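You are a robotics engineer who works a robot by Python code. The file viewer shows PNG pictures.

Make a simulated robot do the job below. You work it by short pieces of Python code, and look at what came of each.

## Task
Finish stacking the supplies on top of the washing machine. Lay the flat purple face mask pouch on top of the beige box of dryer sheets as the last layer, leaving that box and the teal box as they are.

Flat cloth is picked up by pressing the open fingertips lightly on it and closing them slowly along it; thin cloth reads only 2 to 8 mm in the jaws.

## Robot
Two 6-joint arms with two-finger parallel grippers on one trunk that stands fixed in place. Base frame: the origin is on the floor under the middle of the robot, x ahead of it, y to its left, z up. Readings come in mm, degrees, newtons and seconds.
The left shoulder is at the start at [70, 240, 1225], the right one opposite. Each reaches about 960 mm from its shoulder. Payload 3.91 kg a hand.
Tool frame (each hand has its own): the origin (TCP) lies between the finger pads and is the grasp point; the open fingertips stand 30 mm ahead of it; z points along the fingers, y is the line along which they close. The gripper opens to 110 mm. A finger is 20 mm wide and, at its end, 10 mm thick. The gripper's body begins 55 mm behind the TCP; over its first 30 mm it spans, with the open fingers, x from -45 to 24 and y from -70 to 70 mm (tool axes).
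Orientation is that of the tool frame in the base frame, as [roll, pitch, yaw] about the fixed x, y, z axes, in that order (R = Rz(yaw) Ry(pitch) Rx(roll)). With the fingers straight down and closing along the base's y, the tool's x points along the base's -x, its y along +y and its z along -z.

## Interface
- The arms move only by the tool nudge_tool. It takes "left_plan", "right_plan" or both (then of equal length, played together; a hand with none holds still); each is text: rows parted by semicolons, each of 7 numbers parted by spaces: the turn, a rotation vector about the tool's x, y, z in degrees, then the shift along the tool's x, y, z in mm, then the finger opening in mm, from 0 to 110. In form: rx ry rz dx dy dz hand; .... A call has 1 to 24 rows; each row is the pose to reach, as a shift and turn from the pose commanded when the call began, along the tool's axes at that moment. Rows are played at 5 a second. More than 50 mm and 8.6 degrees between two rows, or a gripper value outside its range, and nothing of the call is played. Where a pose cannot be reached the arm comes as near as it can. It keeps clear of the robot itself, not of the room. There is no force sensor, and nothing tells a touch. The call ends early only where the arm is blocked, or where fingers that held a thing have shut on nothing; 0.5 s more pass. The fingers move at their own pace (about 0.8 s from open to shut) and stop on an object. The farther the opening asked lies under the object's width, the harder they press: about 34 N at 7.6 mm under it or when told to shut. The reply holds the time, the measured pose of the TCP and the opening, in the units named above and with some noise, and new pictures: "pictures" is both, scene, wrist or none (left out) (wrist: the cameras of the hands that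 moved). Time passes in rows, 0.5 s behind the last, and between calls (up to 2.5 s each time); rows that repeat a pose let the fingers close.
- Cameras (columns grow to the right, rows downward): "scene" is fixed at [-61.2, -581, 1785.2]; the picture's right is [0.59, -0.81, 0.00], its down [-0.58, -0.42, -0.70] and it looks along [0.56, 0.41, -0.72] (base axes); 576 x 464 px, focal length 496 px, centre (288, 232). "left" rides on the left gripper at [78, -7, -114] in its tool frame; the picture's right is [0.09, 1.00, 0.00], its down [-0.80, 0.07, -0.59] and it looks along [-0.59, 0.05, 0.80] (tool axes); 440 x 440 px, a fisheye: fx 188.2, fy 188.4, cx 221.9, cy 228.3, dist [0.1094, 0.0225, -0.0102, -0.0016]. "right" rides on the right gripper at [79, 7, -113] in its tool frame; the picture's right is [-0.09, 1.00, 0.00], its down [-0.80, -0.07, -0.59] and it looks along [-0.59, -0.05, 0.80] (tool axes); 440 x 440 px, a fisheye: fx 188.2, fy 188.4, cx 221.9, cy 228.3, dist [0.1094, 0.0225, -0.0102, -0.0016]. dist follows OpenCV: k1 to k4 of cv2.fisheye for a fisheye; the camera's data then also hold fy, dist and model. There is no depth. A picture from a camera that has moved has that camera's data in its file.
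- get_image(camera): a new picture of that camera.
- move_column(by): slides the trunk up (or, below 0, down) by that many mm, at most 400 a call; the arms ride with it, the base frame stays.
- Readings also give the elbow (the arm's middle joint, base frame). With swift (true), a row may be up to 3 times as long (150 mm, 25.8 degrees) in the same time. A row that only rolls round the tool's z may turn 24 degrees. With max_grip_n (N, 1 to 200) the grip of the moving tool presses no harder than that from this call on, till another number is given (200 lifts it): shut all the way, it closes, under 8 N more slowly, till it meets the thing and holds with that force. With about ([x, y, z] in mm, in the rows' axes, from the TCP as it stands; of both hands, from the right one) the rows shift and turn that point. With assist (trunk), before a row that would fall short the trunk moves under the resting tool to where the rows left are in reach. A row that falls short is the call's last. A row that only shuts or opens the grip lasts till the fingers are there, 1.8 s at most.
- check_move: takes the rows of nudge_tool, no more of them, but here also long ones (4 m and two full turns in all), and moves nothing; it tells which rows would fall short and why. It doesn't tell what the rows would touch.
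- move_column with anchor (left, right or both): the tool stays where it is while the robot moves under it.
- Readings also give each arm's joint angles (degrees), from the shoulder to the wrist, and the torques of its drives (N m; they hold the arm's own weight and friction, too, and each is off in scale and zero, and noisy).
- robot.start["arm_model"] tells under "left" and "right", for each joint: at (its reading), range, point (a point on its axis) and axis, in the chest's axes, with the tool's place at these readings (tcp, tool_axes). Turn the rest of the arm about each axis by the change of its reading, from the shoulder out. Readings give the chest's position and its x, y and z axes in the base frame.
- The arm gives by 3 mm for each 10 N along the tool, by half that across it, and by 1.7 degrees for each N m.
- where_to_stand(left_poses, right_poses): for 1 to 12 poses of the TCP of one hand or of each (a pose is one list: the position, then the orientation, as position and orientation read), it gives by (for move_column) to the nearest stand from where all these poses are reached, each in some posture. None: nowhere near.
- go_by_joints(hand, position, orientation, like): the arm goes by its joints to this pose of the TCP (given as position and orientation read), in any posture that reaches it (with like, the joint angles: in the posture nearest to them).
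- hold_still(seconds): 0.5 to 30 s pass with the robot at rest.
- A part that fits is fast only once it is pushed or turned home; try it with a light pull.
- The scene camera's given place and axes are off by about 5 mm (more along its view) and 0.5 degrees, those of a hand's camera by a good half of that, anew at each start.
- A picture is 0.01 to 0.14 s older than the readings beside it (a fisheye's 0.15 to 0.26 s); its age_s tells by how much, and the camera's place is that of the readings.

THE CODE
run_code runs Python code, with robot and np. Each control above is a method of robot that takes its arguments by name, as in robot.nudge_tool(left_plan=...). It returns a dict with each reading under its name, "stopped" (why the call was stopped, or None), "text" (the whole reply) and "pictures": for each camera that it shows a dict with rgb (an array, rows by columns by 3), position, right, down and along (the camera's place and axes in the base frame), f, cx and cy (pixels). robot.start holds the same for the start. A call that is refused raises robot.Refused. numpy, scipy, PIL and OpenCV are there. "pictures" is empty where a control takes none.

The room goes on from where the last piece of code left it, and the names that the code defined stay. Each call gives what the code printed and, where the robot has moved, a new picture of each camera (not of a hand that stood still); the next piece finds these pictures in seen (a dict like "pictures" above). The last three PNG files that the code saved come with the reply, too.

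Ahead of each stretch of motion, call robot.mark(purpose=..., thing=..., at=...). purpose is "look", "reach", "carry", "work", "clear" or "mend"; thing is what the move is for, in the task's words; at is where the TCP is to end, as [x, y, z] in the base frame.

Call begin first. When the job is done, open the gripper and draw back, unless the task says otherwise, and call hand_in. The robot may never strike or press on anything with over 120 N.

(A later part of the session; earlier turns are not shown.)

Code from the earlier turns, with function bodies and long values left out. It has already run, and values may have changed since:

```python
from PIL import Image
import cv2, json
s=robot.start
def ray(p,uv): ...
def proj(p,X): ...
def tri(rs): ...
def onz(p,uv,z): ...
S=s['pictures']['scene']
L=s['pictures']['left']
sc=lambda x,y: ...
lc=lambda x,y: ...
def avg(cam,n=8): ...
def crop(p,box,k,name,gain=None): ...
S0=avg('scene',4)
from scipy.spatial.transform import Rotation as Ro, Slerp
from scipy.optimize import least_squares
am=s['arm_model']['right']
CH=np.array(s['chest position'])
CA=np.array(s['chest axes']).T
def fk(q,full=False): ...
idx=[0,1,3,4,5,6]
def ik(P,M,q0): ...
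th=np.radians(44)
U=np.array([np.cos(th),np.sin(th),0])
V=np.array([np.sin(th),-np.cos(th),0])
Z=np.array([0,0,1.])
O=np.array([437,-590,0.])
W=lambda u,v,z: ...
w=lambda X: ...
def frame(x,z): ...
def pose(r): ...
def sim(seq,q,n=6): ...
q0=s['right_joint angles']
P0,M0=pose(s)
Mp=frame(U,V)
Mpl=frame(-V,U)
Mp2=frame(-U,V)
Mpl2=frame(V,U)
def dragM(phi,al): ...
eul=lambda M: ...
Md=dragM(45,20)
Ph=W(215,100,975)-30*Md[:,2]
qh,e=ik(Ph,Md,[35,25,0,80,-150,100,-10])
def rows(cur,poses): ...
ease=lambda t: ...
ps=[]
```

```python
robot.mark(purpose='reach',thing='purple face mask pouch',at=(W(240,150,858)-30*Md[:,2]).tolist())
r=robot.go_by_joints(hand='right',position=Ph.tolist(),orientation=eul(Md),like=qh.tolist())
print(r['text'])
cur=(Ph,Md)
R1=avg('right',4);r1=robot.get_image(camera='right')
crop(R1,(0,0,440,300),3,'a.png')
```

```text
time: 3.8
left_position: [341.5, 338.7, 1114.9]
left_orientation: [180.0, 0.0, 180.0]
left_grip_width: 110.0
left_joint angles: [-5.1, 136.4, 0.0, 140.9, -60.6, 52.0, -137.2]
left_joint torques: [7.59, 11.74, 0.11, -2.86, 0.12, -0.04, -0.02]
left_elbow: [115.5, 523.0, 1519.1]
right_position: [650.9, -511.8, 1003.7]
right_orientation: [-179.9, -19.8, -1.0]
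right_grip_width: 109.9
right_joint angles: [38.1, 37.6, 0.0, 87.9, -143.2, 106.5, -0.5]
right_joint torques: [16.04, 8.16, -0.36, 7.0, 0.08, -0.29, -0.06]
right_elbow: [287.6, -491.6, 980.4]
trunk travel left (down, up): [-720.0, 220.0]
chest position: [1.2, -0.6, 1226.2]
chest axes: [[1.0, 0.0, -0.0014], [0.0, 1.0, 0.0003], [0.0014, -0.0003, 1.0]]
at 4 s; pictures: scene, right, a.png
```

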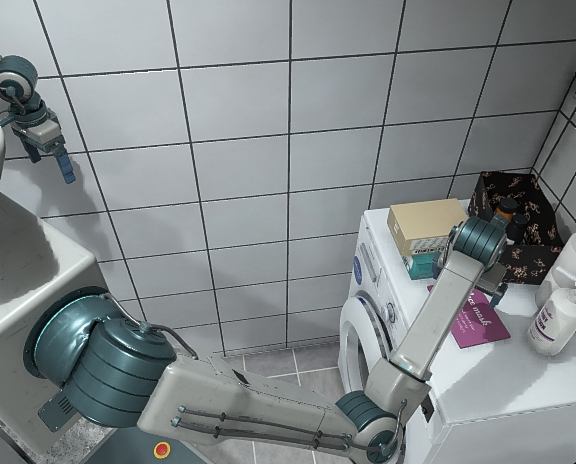

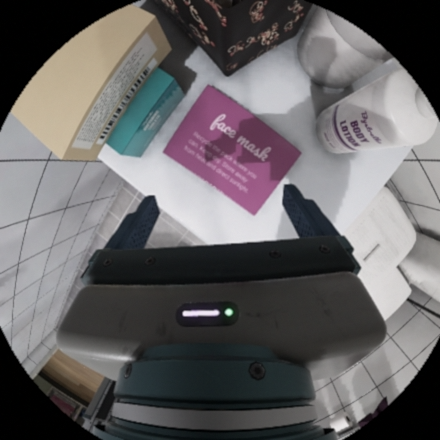

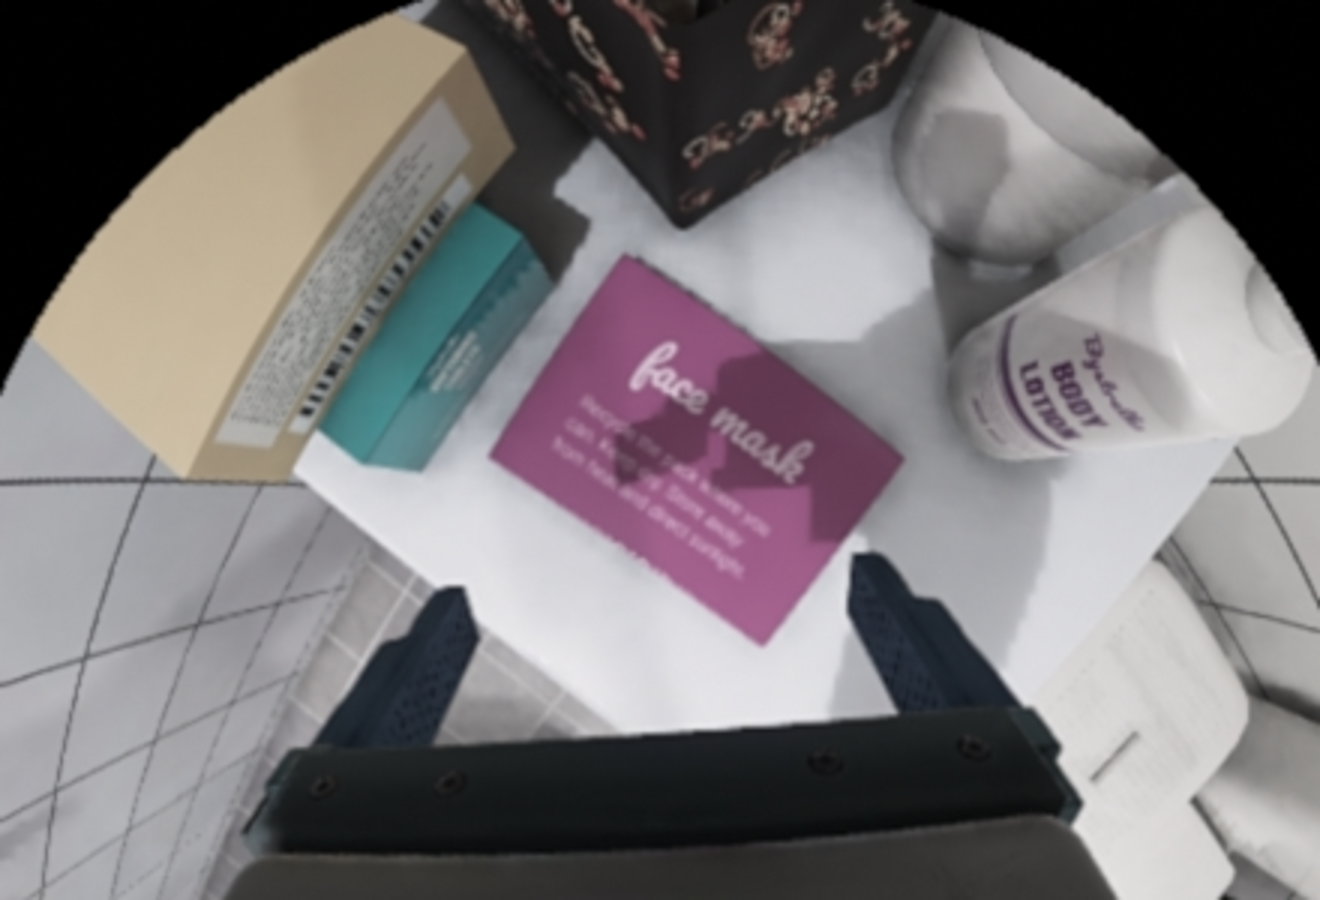

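```python
from scipy.ndimage import map_coordinates, gaussian_filter
def edgepts(p,X0,X1,chan=None,n=25,hw=4,t0=.1,t1=.9):
    a=p['rgb'].astype(float);g=a[...,1] if chan is None else chan(a)
    out=[]
    for t in np.linspace(t0,t1,n):
        c=proj(p,X0+(X1-X0)*t);d=proj(p,X0+(X1-X0)*(t+.01))-c;d/=np.linalg.norm(d);nn=np.array([-d[1],d[0]])
        ss=np.linspace(-hw,hw,int(hw*20)+1);pts=c+ss[:,None]*nn
        v=map_coordinates(g,[pts[:,1],pts[:,0]],order=3);gr=np.abs(np.gradient(v));k=gr.argmax()
        m=(np.abs(ss-ss[k])<1.2);out.append(c+nn*(ss[m]*gr[m]**2).sum()/(gr[m]**2).sum())
    return np.array(out)
def quad(p,uvs,z,chan=None,hw=3):
    X=[onz(p,uv,z) for uv in uvs]
    for it in range(2):
        ls=[]
        for i in range(4):
            E=np.array([onz(p,e,z)[:2] for e in edgepts(p,X[i],X[(i+1)%4],chan,hw=hw)])
            for _ in range(3):
                c=E.mean(0);n=np.linalg.svd(E-c)[2][1];d=np.abs((E-c)@n);E=E[d<=max(np.percentile(d,85),.2)]
            ls.append((n,n@c))
        X=[np.r_[np.linalg.solve([ls[i-1][0],ls[i][0]],[ls[i-1][1],ls[i][1]]),z] for i in range(4)]
    return [proj(p,x) for x in X]
c3=lambda x,y:(x/3-.5,y/3-.5)
qR=quad(R1,[c3(490,456),c3(625,254),c3(905,458),c3(763,647)],858)
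qS=quad(S0,[sc(*a) for a in [(335,634),(566,587),(754,883),(503,943)]],858)
for a,b in zip(qR,qS):
    X,e=tri([ray(R1,a),ray(S0,b)]);print(w(X),np.round(e,1))
for z in (850,855,860,865):
    for p,q in ((R1,qR),(S0,qS)):
        P=np.array([w(onz(p,a,z)) for a in q]);print(z,P[:,:2].ravel(),np.linalg.norm(P-np.roll(P,-1,0),axis=1))
for n,a,b,c in [('b1',(230,398),(82,615),(187,478)),('b2',(150,227),(295,762),None),('b3',(483,192),(255,858),(390,12)),('b4',(580,355),(62,730),(466,48)),('tealbot',(257,600),(192,418),(422,471)),('beigebot',(207,482),(165,522),(292,481))]:
    rs=[ray(S,sc(*a)),ray(L,lc(*b))]+([ray(R1,c3(*c))] if c else [])
    X,e=tri(rs);print(n,w(X),np.round(e,1))
E=edgepts(R1,onz(R1,c3(480,632),855),onz(R1,c3(612,728),855),n=5);print([w(onz(R1,e,855)) for e in E])
E=edgepts(R1,onz(R1,c3(372,543),855),onz(R1,c3(430,590),855),n=3);print([w(onz(R1,e,855)) for e in E])
S1=avg('scene',4)
crop(S1,(340,190,530,464),5,'b.png',(60,255))
crop(R1,(90,70,310,250),6,'a.png')
```

```text
[334.2  79.8 833.9] [3.6 3.6]
[346.4 207.5 833.1] [5.6 5.6]
[165.7 216.6 847. ] [4. 4.]
[154.7  95.6 842.3] [4.2 4.2]
850 [325.4  84.  336.4 206.9 164.9 219.5 154.2  99.7] [123.4 172.  120.4 171.9]
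850 [326.2  71.1 337.4 193.3 164.4 210.4 152.8  88.3] [122.7 173.8 122.7 174.3]
855 [323.7  84.6 334.5 205.4 166.  217.8 155.5 100.1] [121.2 169.  118.3 168.9]
855 [322.6  68.8 333.7 190.4 161.7 207.4 150.1  85.9] [122.  172.9 122.  173.4]
860 [322.   85.3 332.6 203.9 167.1 216.1 156.8 100.5] [119.1 166.  116.2 165.9]
860 [319.   66.6 330.  187.4 158.9 204.4 147.4  83.6] [121.4 172.  121.4 172.5]
865 [320.3  86.  330.7 202.4 168.2 214.5 158.1 100.9] [116.9 163.  114.1 162.9]
865 [315.3  64.3 326.3 184.5 156.2 201.4 144.7  81.2] [120.7 171.  120.7 171.5]
b1 [374.6  22.5 967.8] [5.9 4.3 5.9]
b2 [482.7   8.6 975.2] [0.5 0.5]
b3 [479.1 199.7 954. ] [25.9 14.7 35.3]
b4 [372.9 187.1 972.9] [6.4 2.9 6.6]
tealbot [347.5  49.8 851.1] [7.7 4.7 7.4]
beigebot [374.5  23.1 909.9] [7.5 4.4 6.7]
[array([264.7,  14.8, 855. ]), array([247.5,  15.2, 855. ]), array([230.3,  15.5, 855. ]), array([213. ,  15.7, 855. ]), array([195.7,  16. , 855. ])]
[array([344.6,  13.1, 855. ]), array([328.3,  13.5, 855. ]), array([312. ,  13.8, 855. ])]
at 4 s; pictures: b.png, a.png
```

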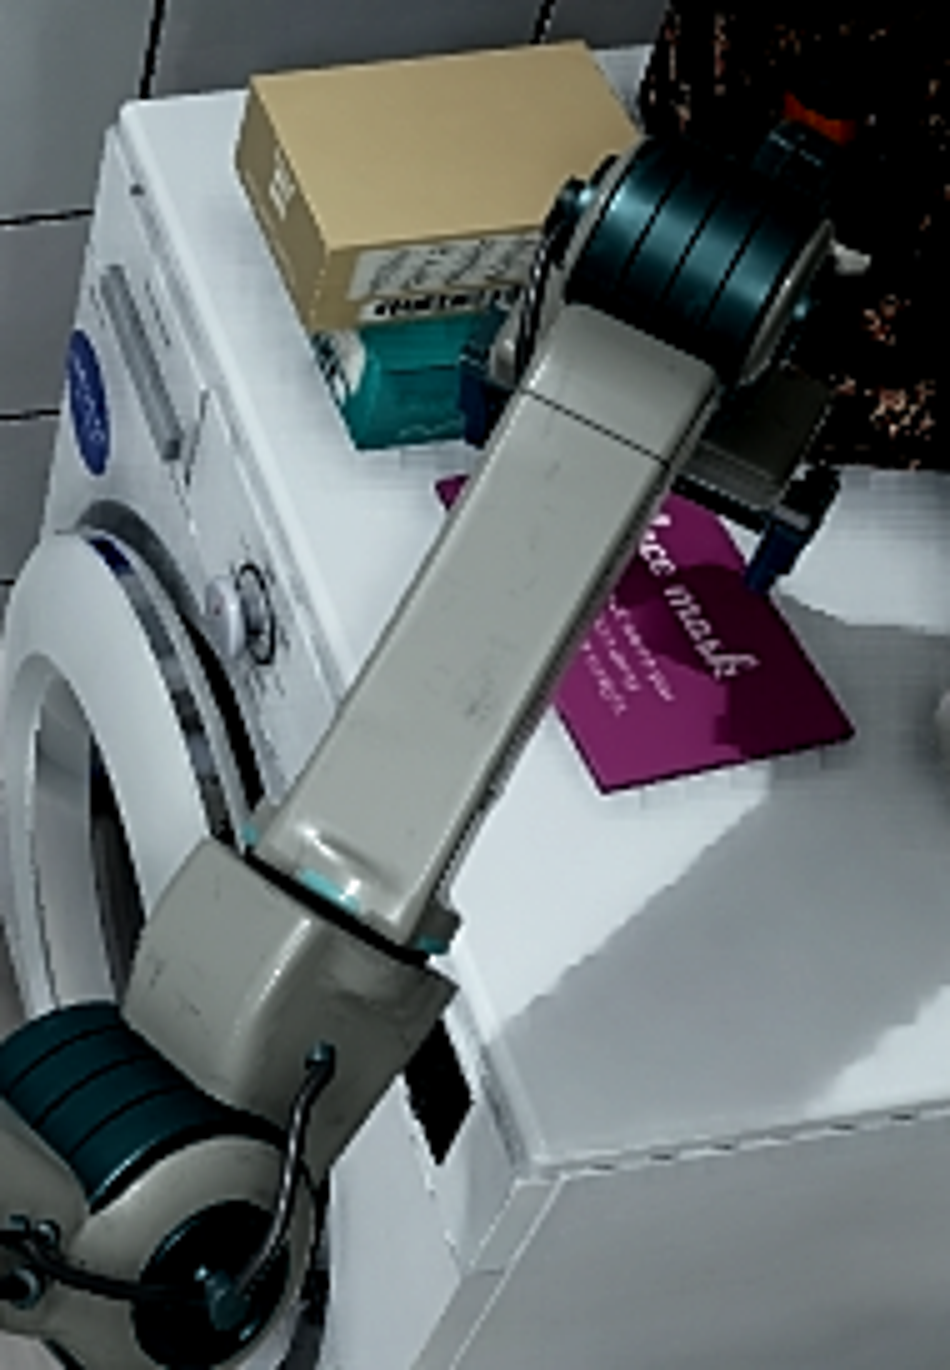

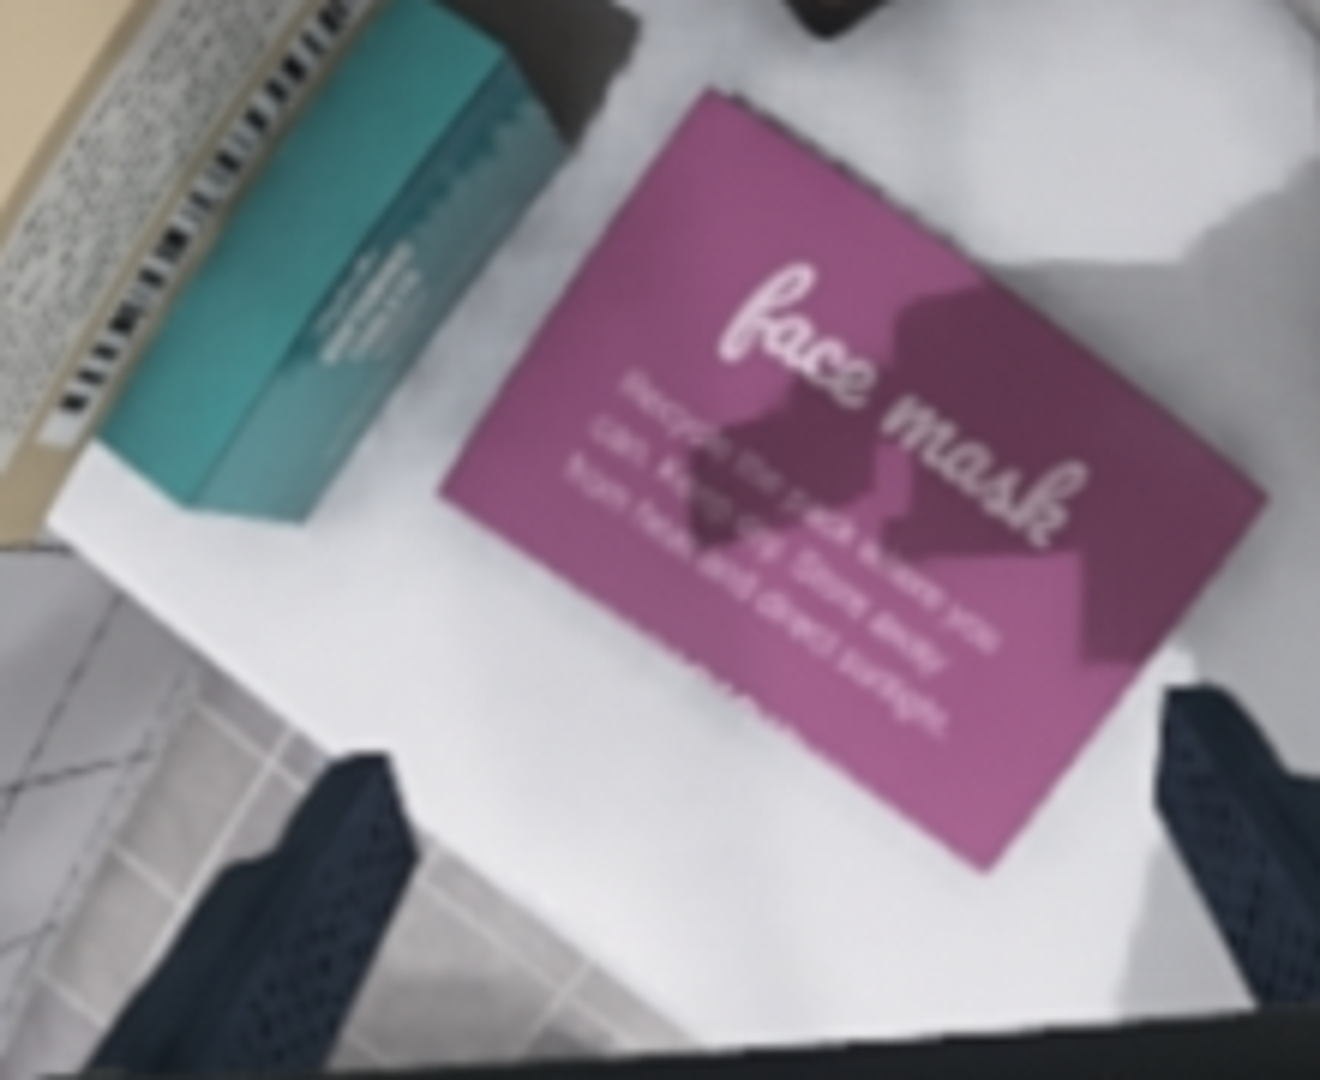

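```python
grip=110
def path(keys):
    # keys: (P,M,g,n) pieces, linear between keys
    P,M=cur;g=grip;out=[]
    for P1,M1,g1,n in keys:
        sl=Slerp([0,1],Ro.from_matrix([M,M1]))
        for t in np.linspace(0,1,n+1)[1:]: out.append((P+(P1-P)*t,sl(t).as_matrix(),g+(g1-g)*t))
        P,M,g=P1,M1,g1
    return out
def play(ps,**k):
    global cur,grip
    r=robot.nudge_tool(right_plan=rows(cur,ps),**k)
    cur=(ps[-1][0],ps[-1][1]);grip=ps[-1][2]
    P,M=pose(r)
    print('stopped',r['stopped'],'t',r['time'],'cmd',w(cur[0]),'got',w(P),'rot err',Ro.from_matrix(cur[1].T@M).as_rotvec(degrees=True),'grip',r['right_grip_width'],'\n q',r['right_joint angles'],'tq',r['right_joint torques'],'chest',r['chest position'])
    return r
P2=W(250,168,880)-30*Md[:,2]
r=play(path([(Ph+(P2-Ph)*.85,Md,30,5),(P2,Md,30,2)]))
R2=avg('right',4)
crop(R2,(40,0,400,260),3,'a.png')
print(robot.get_image(camera='right').keys())
```

```text
stopped None t 5.6 cmd [242.7 160.7 908.2] got [242.5 161.6 906.1] rot err [ 0.1 -0.3  0. ] grip 30.6 
 q [42.8, 30.5, 0.0, 64.8, -152.4, 90.9, -11.6] tq [18.61, 6.62, -0.12, 8.37, 0.1, -0.44, -0.07] chest [2.7, -0.2, 1226.2]
dict_keys(['stopped', 'text', 'taken', 'pictures'])
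at 6 s; pictures: scene, right, a.png
```

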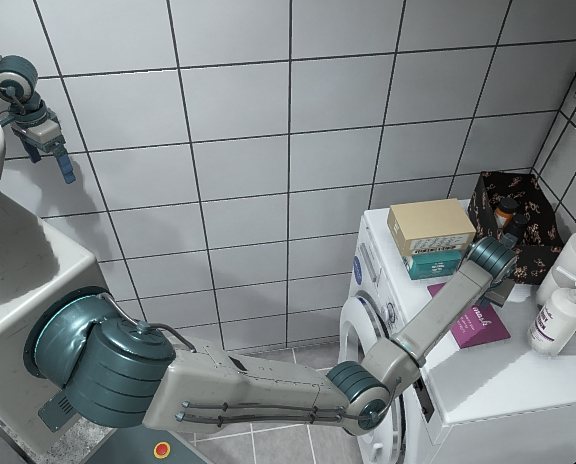

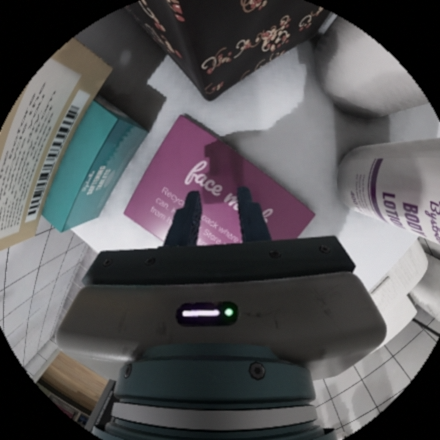

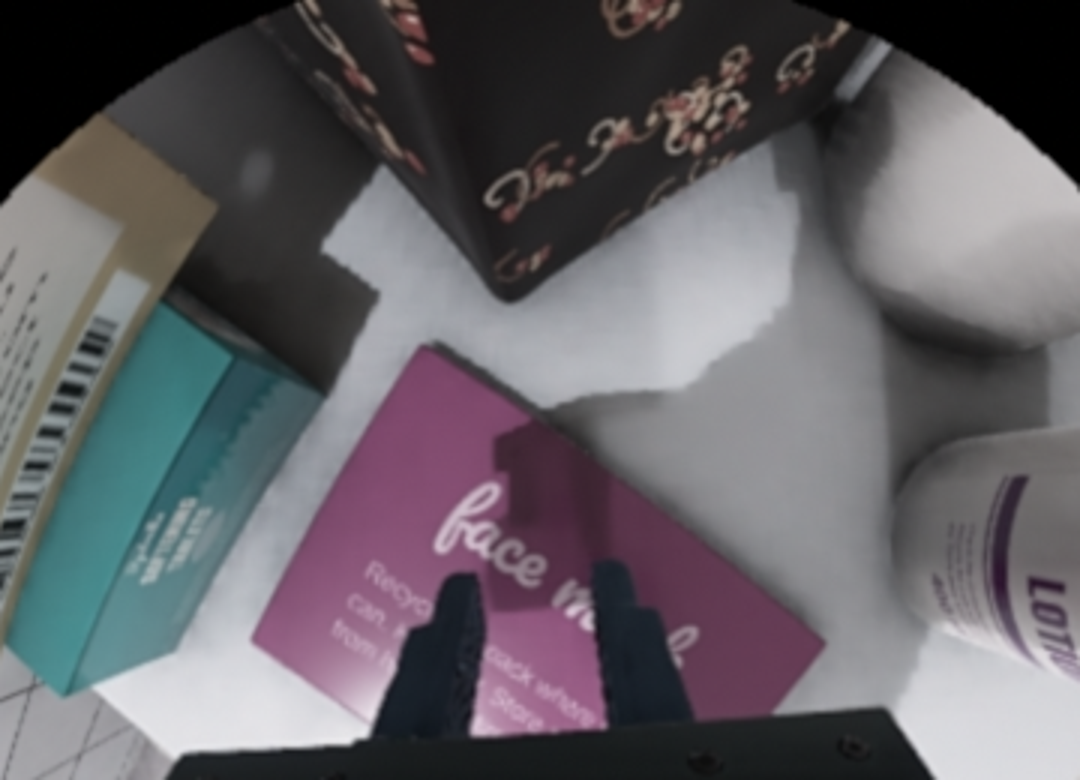

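```python
def projN(p,X):
    d=X-p['position'];c=np.stack([d@p['right'],d@p['down'],d@p['along']],-1)
    if p.get('model')=='fisheye':
        r=np.hypot(c[...,0],c[...,1]);t=np.arctan2(r,c[...,2]);k=p['dist'];td=t*(1+k[0]*t**2+k[1]*t**4+k[2]*t**6+k[3]*t**8)
        return p['cx']+p['f']*td*c[...,0]/r,p['cy']+p['fy']*td*c[...,1]/r
    return p['cx']+p['f']*c[...,0]/c[...,2],p['cy']+p['f']*c[...,1]/c[...,2]
def top(p,z,ur=(100,400),vr=(-60,260),k=3):
    uu,vv=np.meshgrid(np.arange(ur[1],ur[0],-1/k),np.arange(vr[1],vr[0],-1/k))
    X=O+uu[...,None]*U+vv[...,None]*V+z*Z;a,b=projN(p,X)
    return cv2.remap(p['rgb'],a.astype(np.float32),b.astype(np.float32),cv2.INTER_CUBIC)
pur=lambda a:a[...,0]-a[...,1]
Q=np.array([[324.4,84.3],[335.3,206],[165.6,218.5],[155,100]])
for z in (848,851,854,857,860):
    o=[]
    for p in (R1,R2):
        d=[]
        for i,(t0,t1) in enumerate([(.1,.9),(.45,.9),(.04,.2),(.72,.95)]):
            a,b=Q[i],Q[(i+1)%4];n=np.array([-(b-a)[1],(b-a)[0]]);n/=-np.linalg.norm(n)
            E=np.array([w(onz(p,e,z))[:2] for e in edgepts(p,W(*a,853),W(*b,853),None,t0=t0,t1=t1)])
            d.append(np.median((E-Q.mean(0))@n))
        o+= [np.array(d),round(d[0]+d[2],1),round(d[1]+d[3],1)]
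    print(z,*o)
c4=lambda x,y:(40+x/3-.5,y/3-.5)
for n,a,b in [('tealbot',(422,471),(177,652)),('tealtop',(362,464),(66,696)),('tealtop2',(523,233),(234,352)),('beige bot back',(516,147),(218,206)),('basket',(683,229),(510,303))]:
    X,e=tri([ray(R1,c3(*a)),ray(R2,c4(*b))]);print(n,w(X),np.round(e,1))
Image.fromarray(np.hstack([top(R1,853,k=2),top(R2,853,k=2)])).save('a.png')
P,M=pose(r)
print([proj(R2,P+M@np.array([x,y,30])) for x in (10,-10) for y in (-15.3,15.3)],c4(477,574),c4(592,562))
```

```text
848 [86.8 61.6 86.4 60.9] 173.3 122.6 [86.5 63.2 88.5 61.3] 175.0 124.5
851 [85.8 60.6 85.7 60.6] 171.5 121.3 [85.4 62.8 86.9 59.7] 172.2 122.5
854 [84.7 59.7 84.9 60.3] 169.7 120.0 [84.2 62.4 85.3 58.1] 169.5 120.6
857 [83.7 58.7 84.2 60. ] 167.9 118.7 [83.1 62.1 83.7 56.5] 166.8 118.6
860 [82.6 57.8 83.4 59.7] 166.1 117.5 [82.  61.7 82.1 54.9] 164.0 116.7
tealbot [351.7  55.3 843.3] [0.7 0.7]
tealtop [352.7  54.  901.3] [0.3 0.3]
tealtop2 [356.3 172.  899.7] [0.1 0.1]
beige bot back [383.1 199.2 903.3] [0.5 0.5]
basket [325.5 236.4 837.3] [0.3 0.3]
[array([202.8, 193.4]), array([238.9, 190.5]), array([205.9, 213.4]), array([239.8, 210.8])] (198.5, 190.83333333333334) (236.83333333333334, 186.83333333333334)
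at 6 s; pictures: a.png
```

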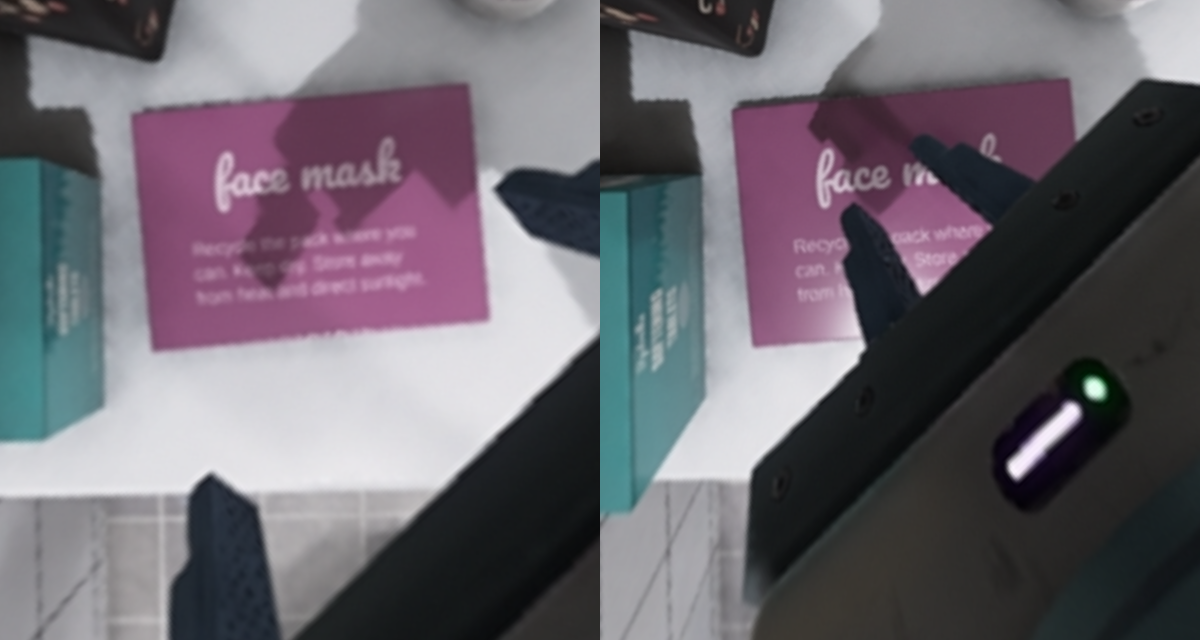

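```python
r2=r
def force(r,ref):
    P,M,pts,ax=fk(r['right_joint angles'],1);T=P+30*M[:,2]
    J=np.array([np.cross(ax[i],T-pts[i])/1000 for i in idx])
    dt=(np.array(r['right_joint torques'])-ref['right_joint torques'])[idx]
    F=-np.linalg.lstsq(J,dt,rcond=None)[0]
    print('dtq',np.round(dt,2).tolist(),'Jz',np.round(J[:,2],2).tolist(),'F on hand uvz',np.array([F@U,F@V,F[2]]))
P3=P2.copy();P3[2]=886
r=play(path([(P3+6*Z,Md,30,2),(P3,Md,30,3)]));force(r,r2)
R3=avg('right',4)
crop(R3,(140,130,300,260),6,'a.png')
```

```text
stopped None t 7.1 cmd [242.7 160.7 886. ] got [243.8 160.4 889.1] rot err [ 0.   0.3 -0.1] grip 30.6 
 q [41.7, 30.2, 0.0, 63.7, -152.5, 88.2, -12.0] tq [14.58, 5.95, -0.49, 6.01, 0.16, 0.1, -0.03] chest [1.7, 1.0, 1226.3]
dtq [-4.03, -0.67, -2.36, 0.06, 0.54, 0.04] Jz [0.66, 0.22, 0.39, 0.02, -0.07, 0.0] F on hand uvz [1.  0.4 5.5]
at 7 s; pictures: scene, right, a.png
```

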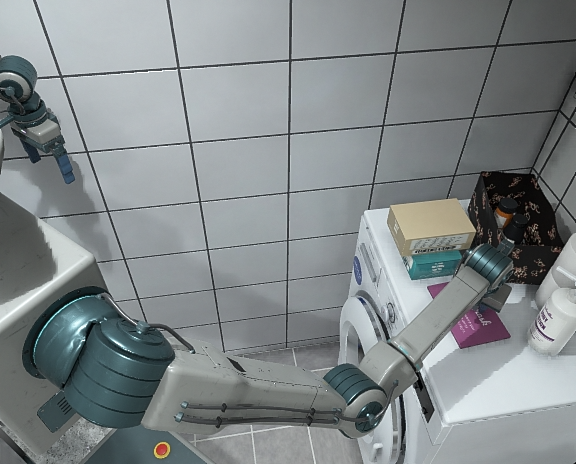

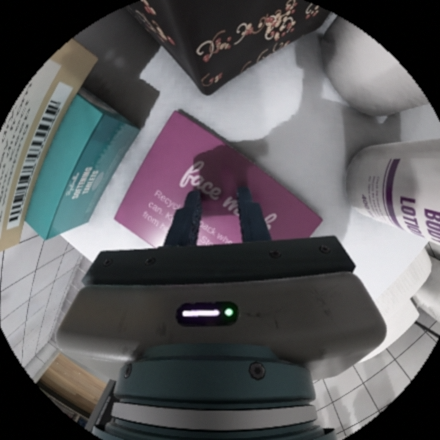

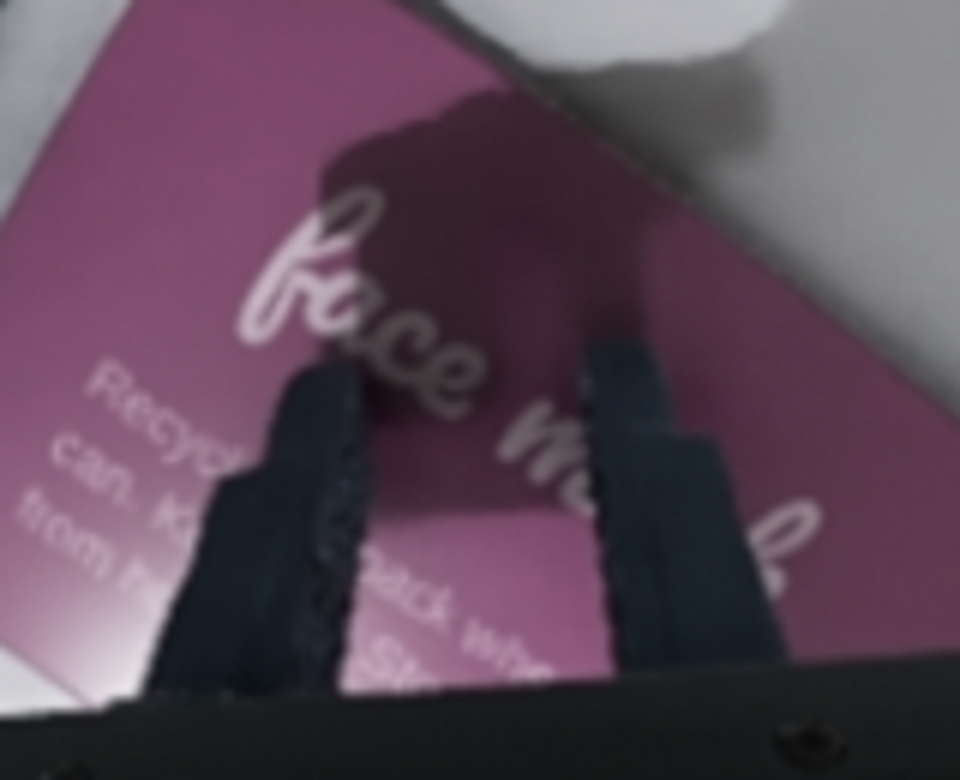

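```python
r3=r
C0=P3+Md@np.array([-10,0,30])
th2=np.radians(45.1);U2=np.array([np.cos(th2),np.sin(th2),0]);V2=np.array([np.sin(th2),-np.cos(th2),0])
ps=[]
for t in np.linspace(0,1,12)[1:]:
    e=ease(t);M=Ro.from_rotvec([0,0,-3.7*e],degrees=True).as_matrix()@Md
    ps.append((C0-112*e*V2-1.0*e*Z-M@np.array([-10,0,30]),M,30))
print(robot.check_move(right_plan=rows(cur,ps))['text'])
robot.mark(purpose='work',thing='purple face mask pouch',at=ps[-1][0].tolist())
r=play(ps);force(r,r2)
R4=avg('right',4)
crop(R4,(40,0,400,260),3,'a.png')
Image.fromarray(np.hstack([top(R3,854,k=2),top(R4,854,k=2)])).save('b.png')
```

```text
every row is in reach
stopped None t 9.6 cmd [240.6  48.7 885. ] got [240.4  49.1 890. ] rot err [ 0.1  0.3 -0.2] grip 30.5 
 q [27.1, 29.9, 0.0, 90.2, -151.7, 97.0, 4.2] tq [9.82, 5.39, -0.8, 5.15, 0.57, 0.46, -0.02] chest [1.6, 0.9, 1226.2]
dtq [-8.79, -1.23, -3.22, 0.47, 0.9, 0.05] Jz [0.58, 0.2, 0.35, -0.01, -0.08, 0.0] F on hand uvz [ 4.2  4.4 10.2]
at 10 s; pictures: scene, right, a.png, b.png
```

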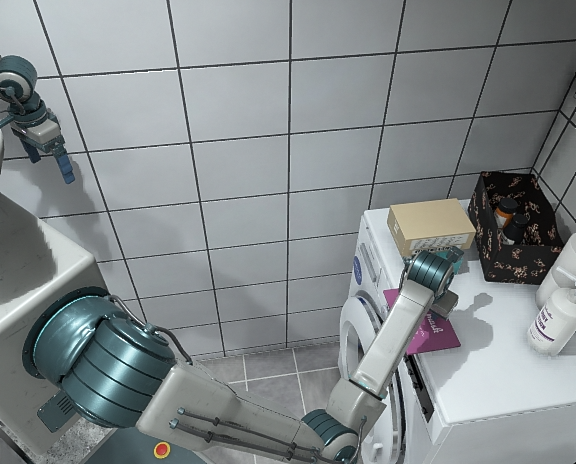

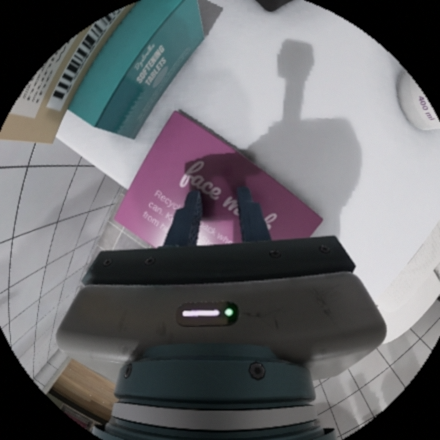

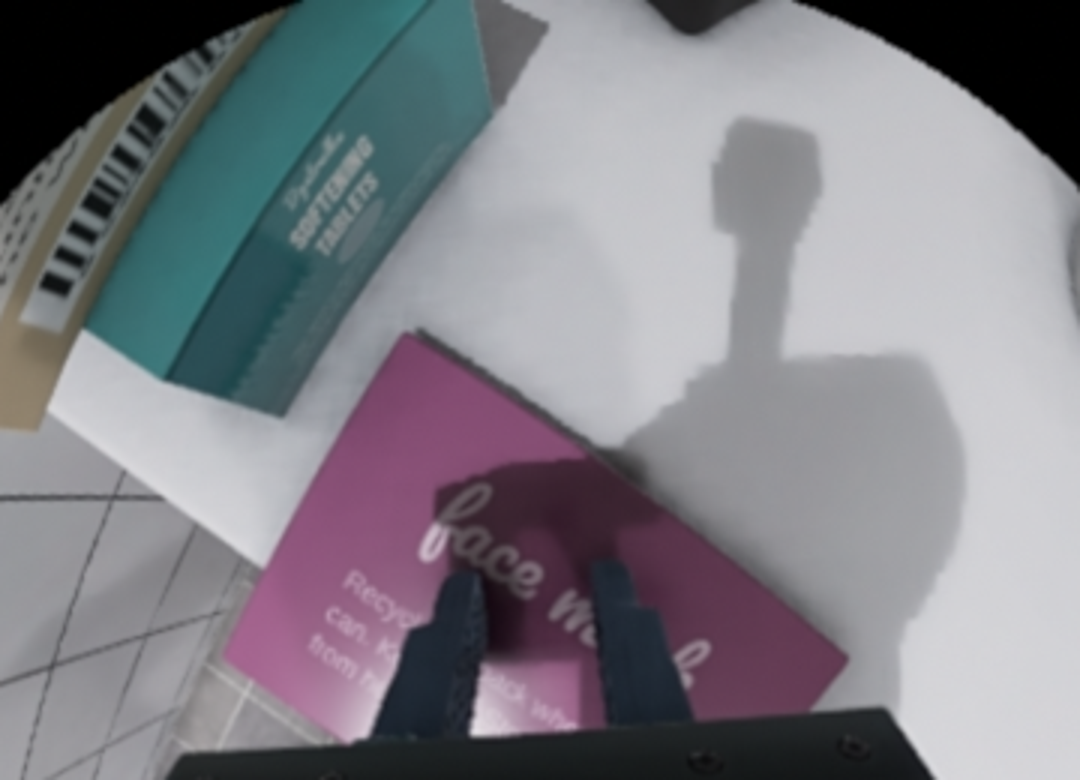

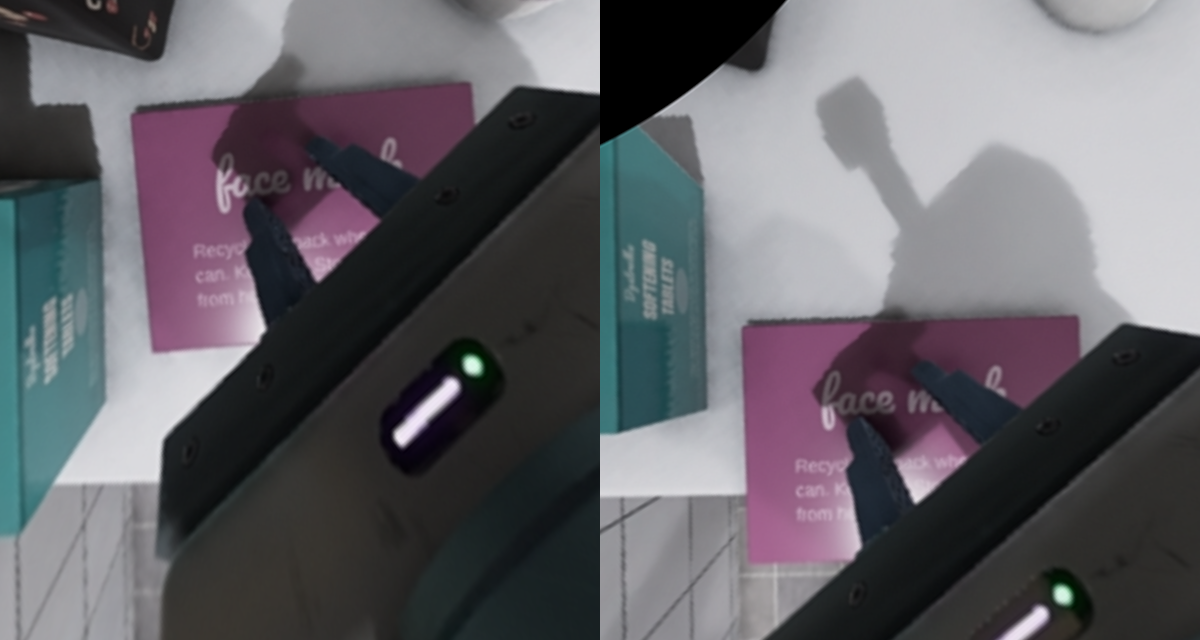

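```python
r4=r
Mp2=frame(-U2,V2)
Epouch=W(242,-19.5,855.5)   # middle of the overhanging edge
Ppre=Epouch-V2*(30+35)
qpre,e=ik(Ppre,Mp2,[0,0,0,105,-79,-47,-13]);print(qpre)
def trace(qa,qb,pts_tool,n=13):
    for t in np.linspace(0,1,n):
        q=np.array(qa)*(1-t)+np.array(qb)*t;P,M,pts,_=fk(q,1);print('%.2f'%t,*[w(P+M@np.array(x)) for x in pts_tool],'el',w(pts[3]),'y.z %.2f'%M[2,1])
Pup=cur[0]+35*Z-15*V2
qup,e=ik(Pup,cur[1],r['right_joint angles']);print(qup)
trace(qup,qpre,[(0,25,30),(0,-25,30),(0,80,-60),(100,7,-113)])
ps=path([(cur[0]+10*Z,cur[1],30,1),(Pup,cur[1],30,1)])
for t in np.linspace(0,1,23)[1:]:
    P,M=fk(qup*(1-t)+qpre*t);ps.append((P,M,30))
try: print(robot.check_move(right_plan=rows(cur,ps))['text'])
except Exception as e: print(e)
print([round(np.degrees(Ro.from_matrix(a[1].T@b[1]).magnitude()),1) for a,b in zip(ps[:-1],ps[1:])])
```

```text
[ -4.3  -2.1   0.  103.9 -82.5 -45.2 -13.5]
[  28.1   30.2    0.    94.6 -151.   102.1    6.4]
0.00 [228.3  57.9 891.8] [265.9  24.9 891.8] [166.7  71.1 976.4] [ 271.6   79.9 1060.4] el [ -32.  -230.3  922.3] y.z 0.00
0.08 [288.2  42.1 878.5] [321.6   5.5 885. ] [211.4  59.7 948.7] [ 296.4   56.  1053.2] el [ -27.9 -249.8  905.5] y.z -0.13
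0.17 [341.5  21.6 876.8] [370.4 -17.3 889.4] [252.3  43.  928.8] [ 311.5   32.2 1049.3] el [ -24.5 -270.5  889.8] y.z -0.25
0.25 [384.9   0.1 885.3] [409.2 -39.5 903.6] [286.7  23.6 916. ] [ 316.7   10.2 1046.6] el [ -21.9 -292.5  875.4] y.z -0.37
0.33 [415.7 -18.4 901.1] [435.7 -57.7 924.6] [312.9   3.8 908.6] [ 312.6   -8.9 1042.7] el [ -19.9 -315.6  862.2] y.z -0.47
0.42 [432.6 -31.3 920.1] [448.7 -69.3 948.5] [329.7 -14.3 904.3] [ 300.4  -25.3 1035.3] el [ -18.5 -339.7  850.5] y.z -0.57
0.50 [435.2 -37.4 937.8] [448.  -73.  970.5] [336.9 -30.1 900.2] [ 281.7  -39.9 1022.7] el [ -17.7 -364.6  840.4] y.z -0.65
0.58 [424.2 -37.1 949.3] [434.3 -69.3 986.1] [334.9 -43.6 893.5] [ 258.3  -54.6 1003.8] el [ -17.3 -390.3  831.8] y.z -0.74
0.67 [401.2 -32.7 950.6] [409.  -60.6 991.4] [324.8 -56.1 881.8] [232.4 -71.5 978.6] el [ -17.2 -416.7  825. ] y.z -0.81
0.75 [368.6 -27.7 939.3] [374.5 -50.2 983.5] [308.2 -69.9 863.7] [205.9 -92.8 948.2] el [ -17.5 -443.4  819.9] y.z -0.88
0.83 [329.  -26.7 914.3] [333.1 -42.8 961.5] [287.1 -87.5 839. ] [ 180.5 -120.   914.5] el [ -17.9 -470.5  816.6] y.z -0.94
0.92 [285.6 -34.3 877. ] [287.8 -42.8 926.2] [ 263.6 -111.7  808.8] [ 157.7 -154.3  880.3] el [ -18.4 -497.7  815. ] y.z -0.98
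1.00 [241.3 -54.5 830.5] [241.3 -54.5 880.5] [ 239.6 -144.5  775.5] [ 138.6 -195.5  848.5] el [ -19.  -525.   815.3] y.z -1.00
every row is in reach
[np.float64(0.0), np.float64(7.5), np.float64(7.4), np.float64(7.3), np.float64(7.3), np.float64(7.2), np.float64(7.2), np.float64(7.2), np.float64(7.2), np.float64(7.2), np.float64(7.2), np.float64(7.2), np.float64(7.3), np.float64(7.3), np.float64(7.4), np.float64(7.5), np.float64(7.6), np.float64(7.7), np.float64(7.8), np.float64(7.9), np.float64(8.1), np.float64(8.2), np.float64(8.3)]
at 10 s; pictures: scene
```

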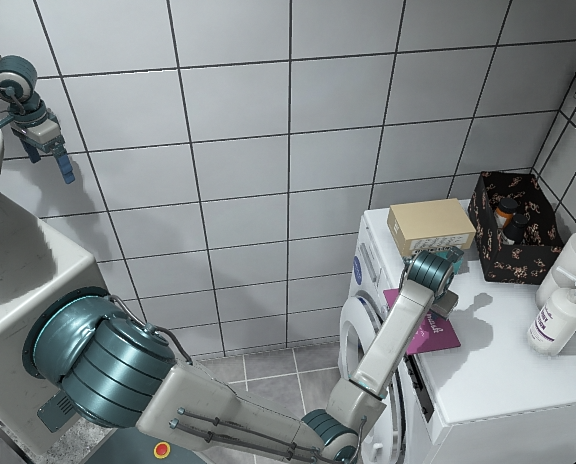

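```python
from scipy.interpolate import PchipInterpolator
def optpath(qa,qb,tipdes,N,off=(0,0,30),wt=.25):
    qa=np.array(qa)[idx];qb=np.array(qb)[idx]
    def full(x):
        Qs=np.zeros((N+1,7));Qs[:,idx]=np.vstack([qa,x.reshape(-1,6),qb]);return Qs
    def f(x):
        Qs=full(x);F=[fk(q) for q in Qs]
        T=np.array([P+M@np.array(off) for P,M in F])
        rv=np.array([Ro.from_matrix(a[1].T@b[1]).as_rotvec(degrees=True) for a,b in zip(F[:-1],F[1:])])
        return np.r_[wt*(T-tipdes)[1:-1].ravel(),1.5*np.diff(Qs,2,axis=0).ravel(),.4*np.diff(Qs,axis=0).ravel(),1.0*rv.ravel()]
    x0=np.array([qa+(qb-qa)*t for t in np.linspace(0,1,N+1)[1:-1]]).ravel()
    m=len(f(x0));sp=np.zeros((m,len(x0)),bool)
    rowk=np.r_[np.repeat(np.arange(1,N),3),np.repeat(np.arange(1,N),7),np.repeat(np.arange(N)+.5,7),np.repeat(np.arange(N)+.5,3)]
    colk=np.repeat(np.arange(1,N),6);sp=np.abs(rowk[:,None]-colk)<=1
    return full(least_squares(f,x0,jac_sparsity=sp,max_nfev=25).x)
Pup=cur[0]+14*Z
qup,_=ik(Pup,cur[1],r['right_joint angles'])
Ta=w(Pup+30*cur[1][:,2]);Tb=w(Ppre+30*V2);print(Ta,Tb)
N=23
des=PchipInterpolator([0,.12,.3,.55,.8,1],[Ta,(247,35,897),(249,-10,915),(250,-55,912),(246,-64,885),Tb])(np.linspace(0,1,N+1))
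Qs=optpath(qup,qpre,np.array([W(*d) for d in des]),N)
ps=[(Pup,cur[1],30)]+[(*fk(q),30) for q in Qs[1:]]
for q,a,b in zip(Qs[1:],ps[:-1],ps[1:]):
    P,M=b[:2];print(q[idx],'%.1f'%np.degrees(Ro.from_matrix(a[1].T@b[1]).magnitude()),*[w(P+M@np.array(x)).round() for x in [(0,25,30),(0,80,-60)]],w(fk(q,1)[2][3]).round())
try: print(robot.check_move(right_plan=rows(cur,ps))['text'])
except Exception as e: print(e)
```

```text
[247.4  56.4 870.8] [241.3 -54.5 855.5]
[  24.4   33.4   94.6 -145.1   92.2    8.5] 6.9 [229.  68. 878.] [158.  78. 955.] [ -63. -234.  922.]
[  20.6   37.    98.3 -138.9   85.5   12.3] 6.5 [229.  60. 886.] [150.  69. 955.] [ -96. -236.  926.]
[  16.6   40.6  101.5 -133.3   78.1   15.8] 6.2 [229.  50. 892.] [143.  59. 952.] [-128. -240.  933.]
[  12.6   43.9  104.1 -128.5   70.2   18.8] 6.0 [230.  39. 897.] [138.  48. 948.] [-158. -244.  941.]
[   8.4   46.8  106.2 -124.3   61.8   21.2] 5.9 [232.  28. 900.] [135.  37. 941.] [-185. -250.  951.]
[   4.4   49.1  107.7 -120.7   53.2   22.9] 5.9 [234.  17. 902.] [134.  26. 933.] [-207. -256.  959.]
[   0.4   50.6  108.8 -117.6   44.6   23.8] 5.9 [236.   6. 902.] [133.  15. 922.] [-226. -264.  966.]
[  -3.3   51.2  109.5 -114.9   36.2   23.8] 6.0 [238.  -4. 900.] [134.   4. 909.] [-240. -273.  968.]
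[  -6.6   50.8  110.  -112.4   28.2   23.1] 6.2 [240. -13. 898.] [135.  -8. 896.] [-249. -285.  966.]
[  -9.4   49.3  110.3 -110.1   20.7   21.7] 6.4 [242. -23. 896.] [137. -20. 883.] [-254. -300.  958.]
[ -11.6   46.7  110.5 -107.9   14.    19.6] 6.5 [243. -31. 894.] [140. -33. 870.] [-255. -318.  946.]
[ -13.1   43.4  110.6 -105.7    8.1   17. ] 6.7 [243. -37. 892.] [144. -45. 858.] [-252. -338.  931.]
[ -14.    39.3  110.6 -103.5    2.8   14.1] 6.8 [243. -42. 890.] [148. -57. 847.] [-243. -360.  913.]
[ -14.5   34.8  110.4 -101.4   -2.    10.9] 6.8 [243. -46. 887.] [154. -69. 835.] [-230. -384.  894.]
[-14.6  29.9 110.  -99.4  -6.3   7.6] 6.9 [243. -49. 882.] [160. -80. 824.] [-214. -408.  876.]
[-14.4  24.9 109.6 -97.3 -10.5   4.3] 6.9 [242. -52. 876.] [168. -92. 813.] [-194. -433.  860.]
[-13.8  20.  109.1 -95.3 -14.7   1.1] 7.0 [242. -54. 870.] [ 176. -103.  804.] [-171. -457.  846.]
[-13.   15.2 108.5 -93.2 -19.   -2. ] 7.1 [242. -56. 863.] [ 185. -114.  795.] [-146. -478.  835.]
[-11.9  10.8 107.9 -91.2 -23.6  -4.8] 7.1 [242. -57. 857.] [ 195. -123.  789.] [-120. -496.  827.]
[-10.5   6.9 107.1 -89.1 -28.4  -7.4] 7.2 [241. -57. 851.] [ 206. -130.  784.] [ -94. -509.  821.]
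[ -8.7   3.4 106.1 -86.9 -33.7  -9.6] 7.2 [241. -56. 844.] [ 217. -136.  780.] [ -69. -518.  818.]
[ -6.6   0.5 105.  -84.7 -39.3 -11.7] 7.2 [241. -55. 837.] [ 228. -140.  777.] [ -43. -523.  816.]
[ -4.3  -2.1 103.9 -82.5 -45.2 -13.5] 7.2 [241. -54. 830.] [ 240. -144.  775.] [ -19. -525.  815.]
every row is in reach
at 10 s; pictures: scene
```

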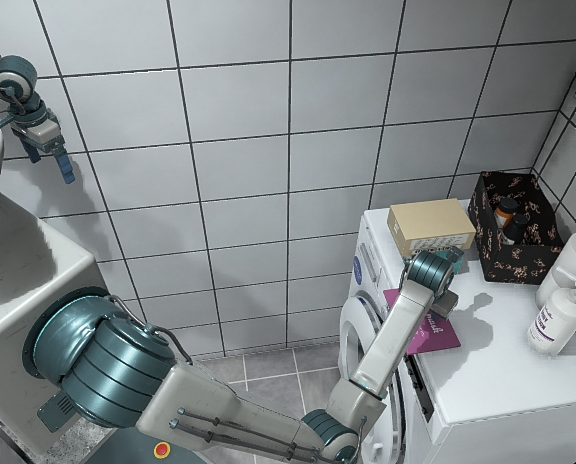

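```python
def boxpts(x,y,z,n=5):
    return np.array([(a,b,c) for a in np.linspace(*x,n) for b in np.linspace(*y,n) for c in np.linspace(*z,n)])
def hand(g):
    return np.vstack([boxpts((-10,10),(g/2,g/2+10),(0,30),3),boxpts((-10,10),(-g/2-10,-g/2),(0,30),3),boxpts((-12,12),(g/2,g/2+18),(-55,5),3),boxpts((-12,12),(-g/2-18,-g/2),(-55,5),3),
      boxpts((-45,24),(-72,72),(-85,-55),7),boxpts((-48,40),(-80,80),(-115,-85),7),boxpts((-45,45),(-45,45),(-235,-115)),boxpts((60,110),(-15,30),(-155,-100))])
OB=dict(washer=((0,600),(10,420),(0,853)),pouch=((156,329),(-22,102),(851,858)),knob=((265,330),(-22,12),(750,825)),door=((50,550),(-50,12),(200,730)),
        beige=((370,492),(14,196),(905,974)),teal=((346,520),(46,175),(850,912)),basket=((305,600),(215,400),(850,995)),lotion=((95,175),(238,320),(850,1060)),nozzle=((130,215),(250,290),(1010,1060)),bottle=((185,285),(290,390),(850,1120)))
def clear(P,M,g,skip=()):
    X=P+hand(g)@M.T;X=np.stack([(X-O)@U,(X-O)@V,X[:,2]],1);o={}
    for k,b in OB.items():
        if k in skip: continue
        b=np.array(b);o[k]=np.linalg.norm(np.maximum(0,np.maximum(b[:,0]-X,X-b[:,1])),axis=1).min()
    k=min(o,key=o.get);return k,round(o[k])
Pup=cur[0]+18*Z
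qup,_=ik(Pup,cur[1],r['right_joint angles']);Ta=w(Pup+30*cur[1][:,2])
des=PchipInterpolator([0,.12,.3,.55,.8,1],[Ta,(252,30,907),(260,-20,927),(265,-58,920),(256,-64,887),Tb])(np.linspace(0,1,N+1))
Qs=optpath(qup,qpre,np.array([W(*d) for d in des]),N)
ps=[(Pup,cur[1],30)]+[(*fk(q),30) for q in Qs[1:]]
for q,a,b in zip(Qs[1:],ps[:-1],ps[1:]):
    print(q[idx],'%.1f'%np.degrees(Ro.from_matrix(a[1].T@b[1]).magnitude()),clear(*b))
print(robot.check_move(right_plan=rows(cur,ps))['text'])
```

```text
[  24.9   33.3   95.2 -145.2   93.2    8.8] 6.9 ('pouch', 22)
[  21.3   36.7   99.2 -139.2   86.9   12.8] 6.5 ('pouch', 32)
[  17.6   40.   102.7 -133.9   80.    16.5] 6.2 ('pouch', 39)
[  13.7   43.1  105.6 -129.4   72.4   19.7] 6.0 ('pouch', 44)
[   9.7   45.7  107.9 -125.5   64.4   22.3] 5.9 ('pouch', 47)
[   5.8   47.9  109.6 -122.2   56.1   24.2] 5.9 ('pouch', 49)
[   2.1   49.3  110.6 -119.5   47.7   25.2] 5.9 ('pouch', 48)
[  -1.4   49.8  111.2 -117.1   39.4   25.4] 6.0 ('pouch', 39)
[  -4.6   49.2  111.4 -114.9   31.4   24.8] 6.2 ('pouch', 34)
[  -7.3   47.6  111.5 -112.8   24.    23.4] 6.4 ('pouch', 33)
[  -9.4   45.1  111.4 -110.8   17.2   21.3] 6.5 ('pouch', 31)
[ -10.9   41.7  111.1 -108.6   11.1   18.7] 6.7 ('pouch', 29)
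[ -12.    37.7  110.8 -106.5    5.5   15.7] 6.8 ('pouch', 27)
[ -12.6   33.2  110.3 -104.3    0.5   12.4] 6.9 ('pouch', 31)
[ -12.8   28.4  109.7 -102.1   -4.2    8.9] 6.9 ('pouch', 41)
[-12.8  23.6 109.1 -99.8  -8.7   5.5] 7.0 ('pouch', 36)
[-12.5  18.8 108.5 -97.5 -13.2   2.1] 7.1 ('pouch', 33)
[-11.9  14.2 107.9 -95.1 -17.8  -1.1] 7.2 ('pouch', 31)
[-11.   10.  107.2 -92.7 -22.6  -4.1] 7.3 ('pouch', 31)
[ -9.8   6.2 106.5 -90.2 -27.7  -6.9] 7.4 ('pouch', 31)
[ -8.2   3.  105.7 -87.7 -33.2  -9.3] 7.4 ('pouch', 32)
[ -6.4   0.3 104.8 -85.1 -39.1 -11.5] 7.4 ('pouch', 32)
[ -4.3  -2.1 103.9 -82.5 -45.2 -13.5] 7.4 ('pouch', 34)
every row is in reach
at 10 s; pictures: scene
```

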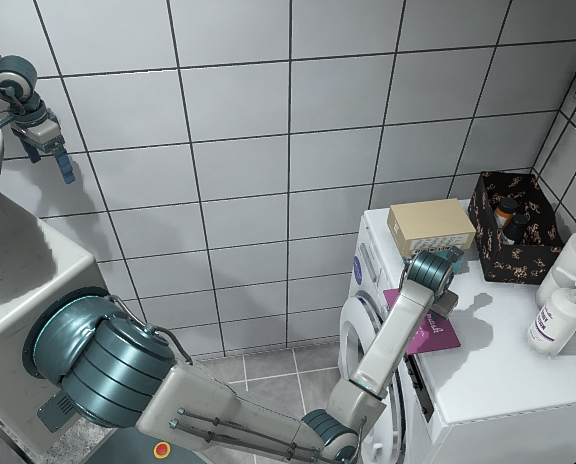

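```python
from scipy.interpolate import CubicSpline
cs=CubicSpline(np.arange(N+1),Qs)
ks=np.interp(np.arange(1,N+1),[0,13.5,N],[0,14.1,N])
ps=[(Pup,cur[1],30)]+[(*fk(cs(k)),30) for k in ks]
t=robot.check_move(right_plan=rows(cur,ps))['text'];print(t)
if t.startswith('every'):
    robot.mark(purpose='reach',thing='purple face mask pouch',at=(Epouch-V2*12).tolist())
    r=play(ps)
    R5=avg('right',4);S5=avg('scene',4)
    crop(R5,(60,40,380,280),4,'a.png');crop(S5,(330,190,530,420),5,'b.png')
```

```text
every row is in reach
stopped None t 14.9 cmd [240.8 -84.5 855.5] got [241.1 -86.7 855.8] rot err [ 0.1  0.2 -0.1] grip 30.6 
 q [-4.7, -2.3, 0.0, 104.2, -82.9, -45.3, -13.5] tq [6.02, -0.79, -0.54, 9.73, -0.66, 0.07, -0.12] chest [1.9, 1.2, 1226.2]
at 15 s; pictures: scene, right, a.png, b.png
```

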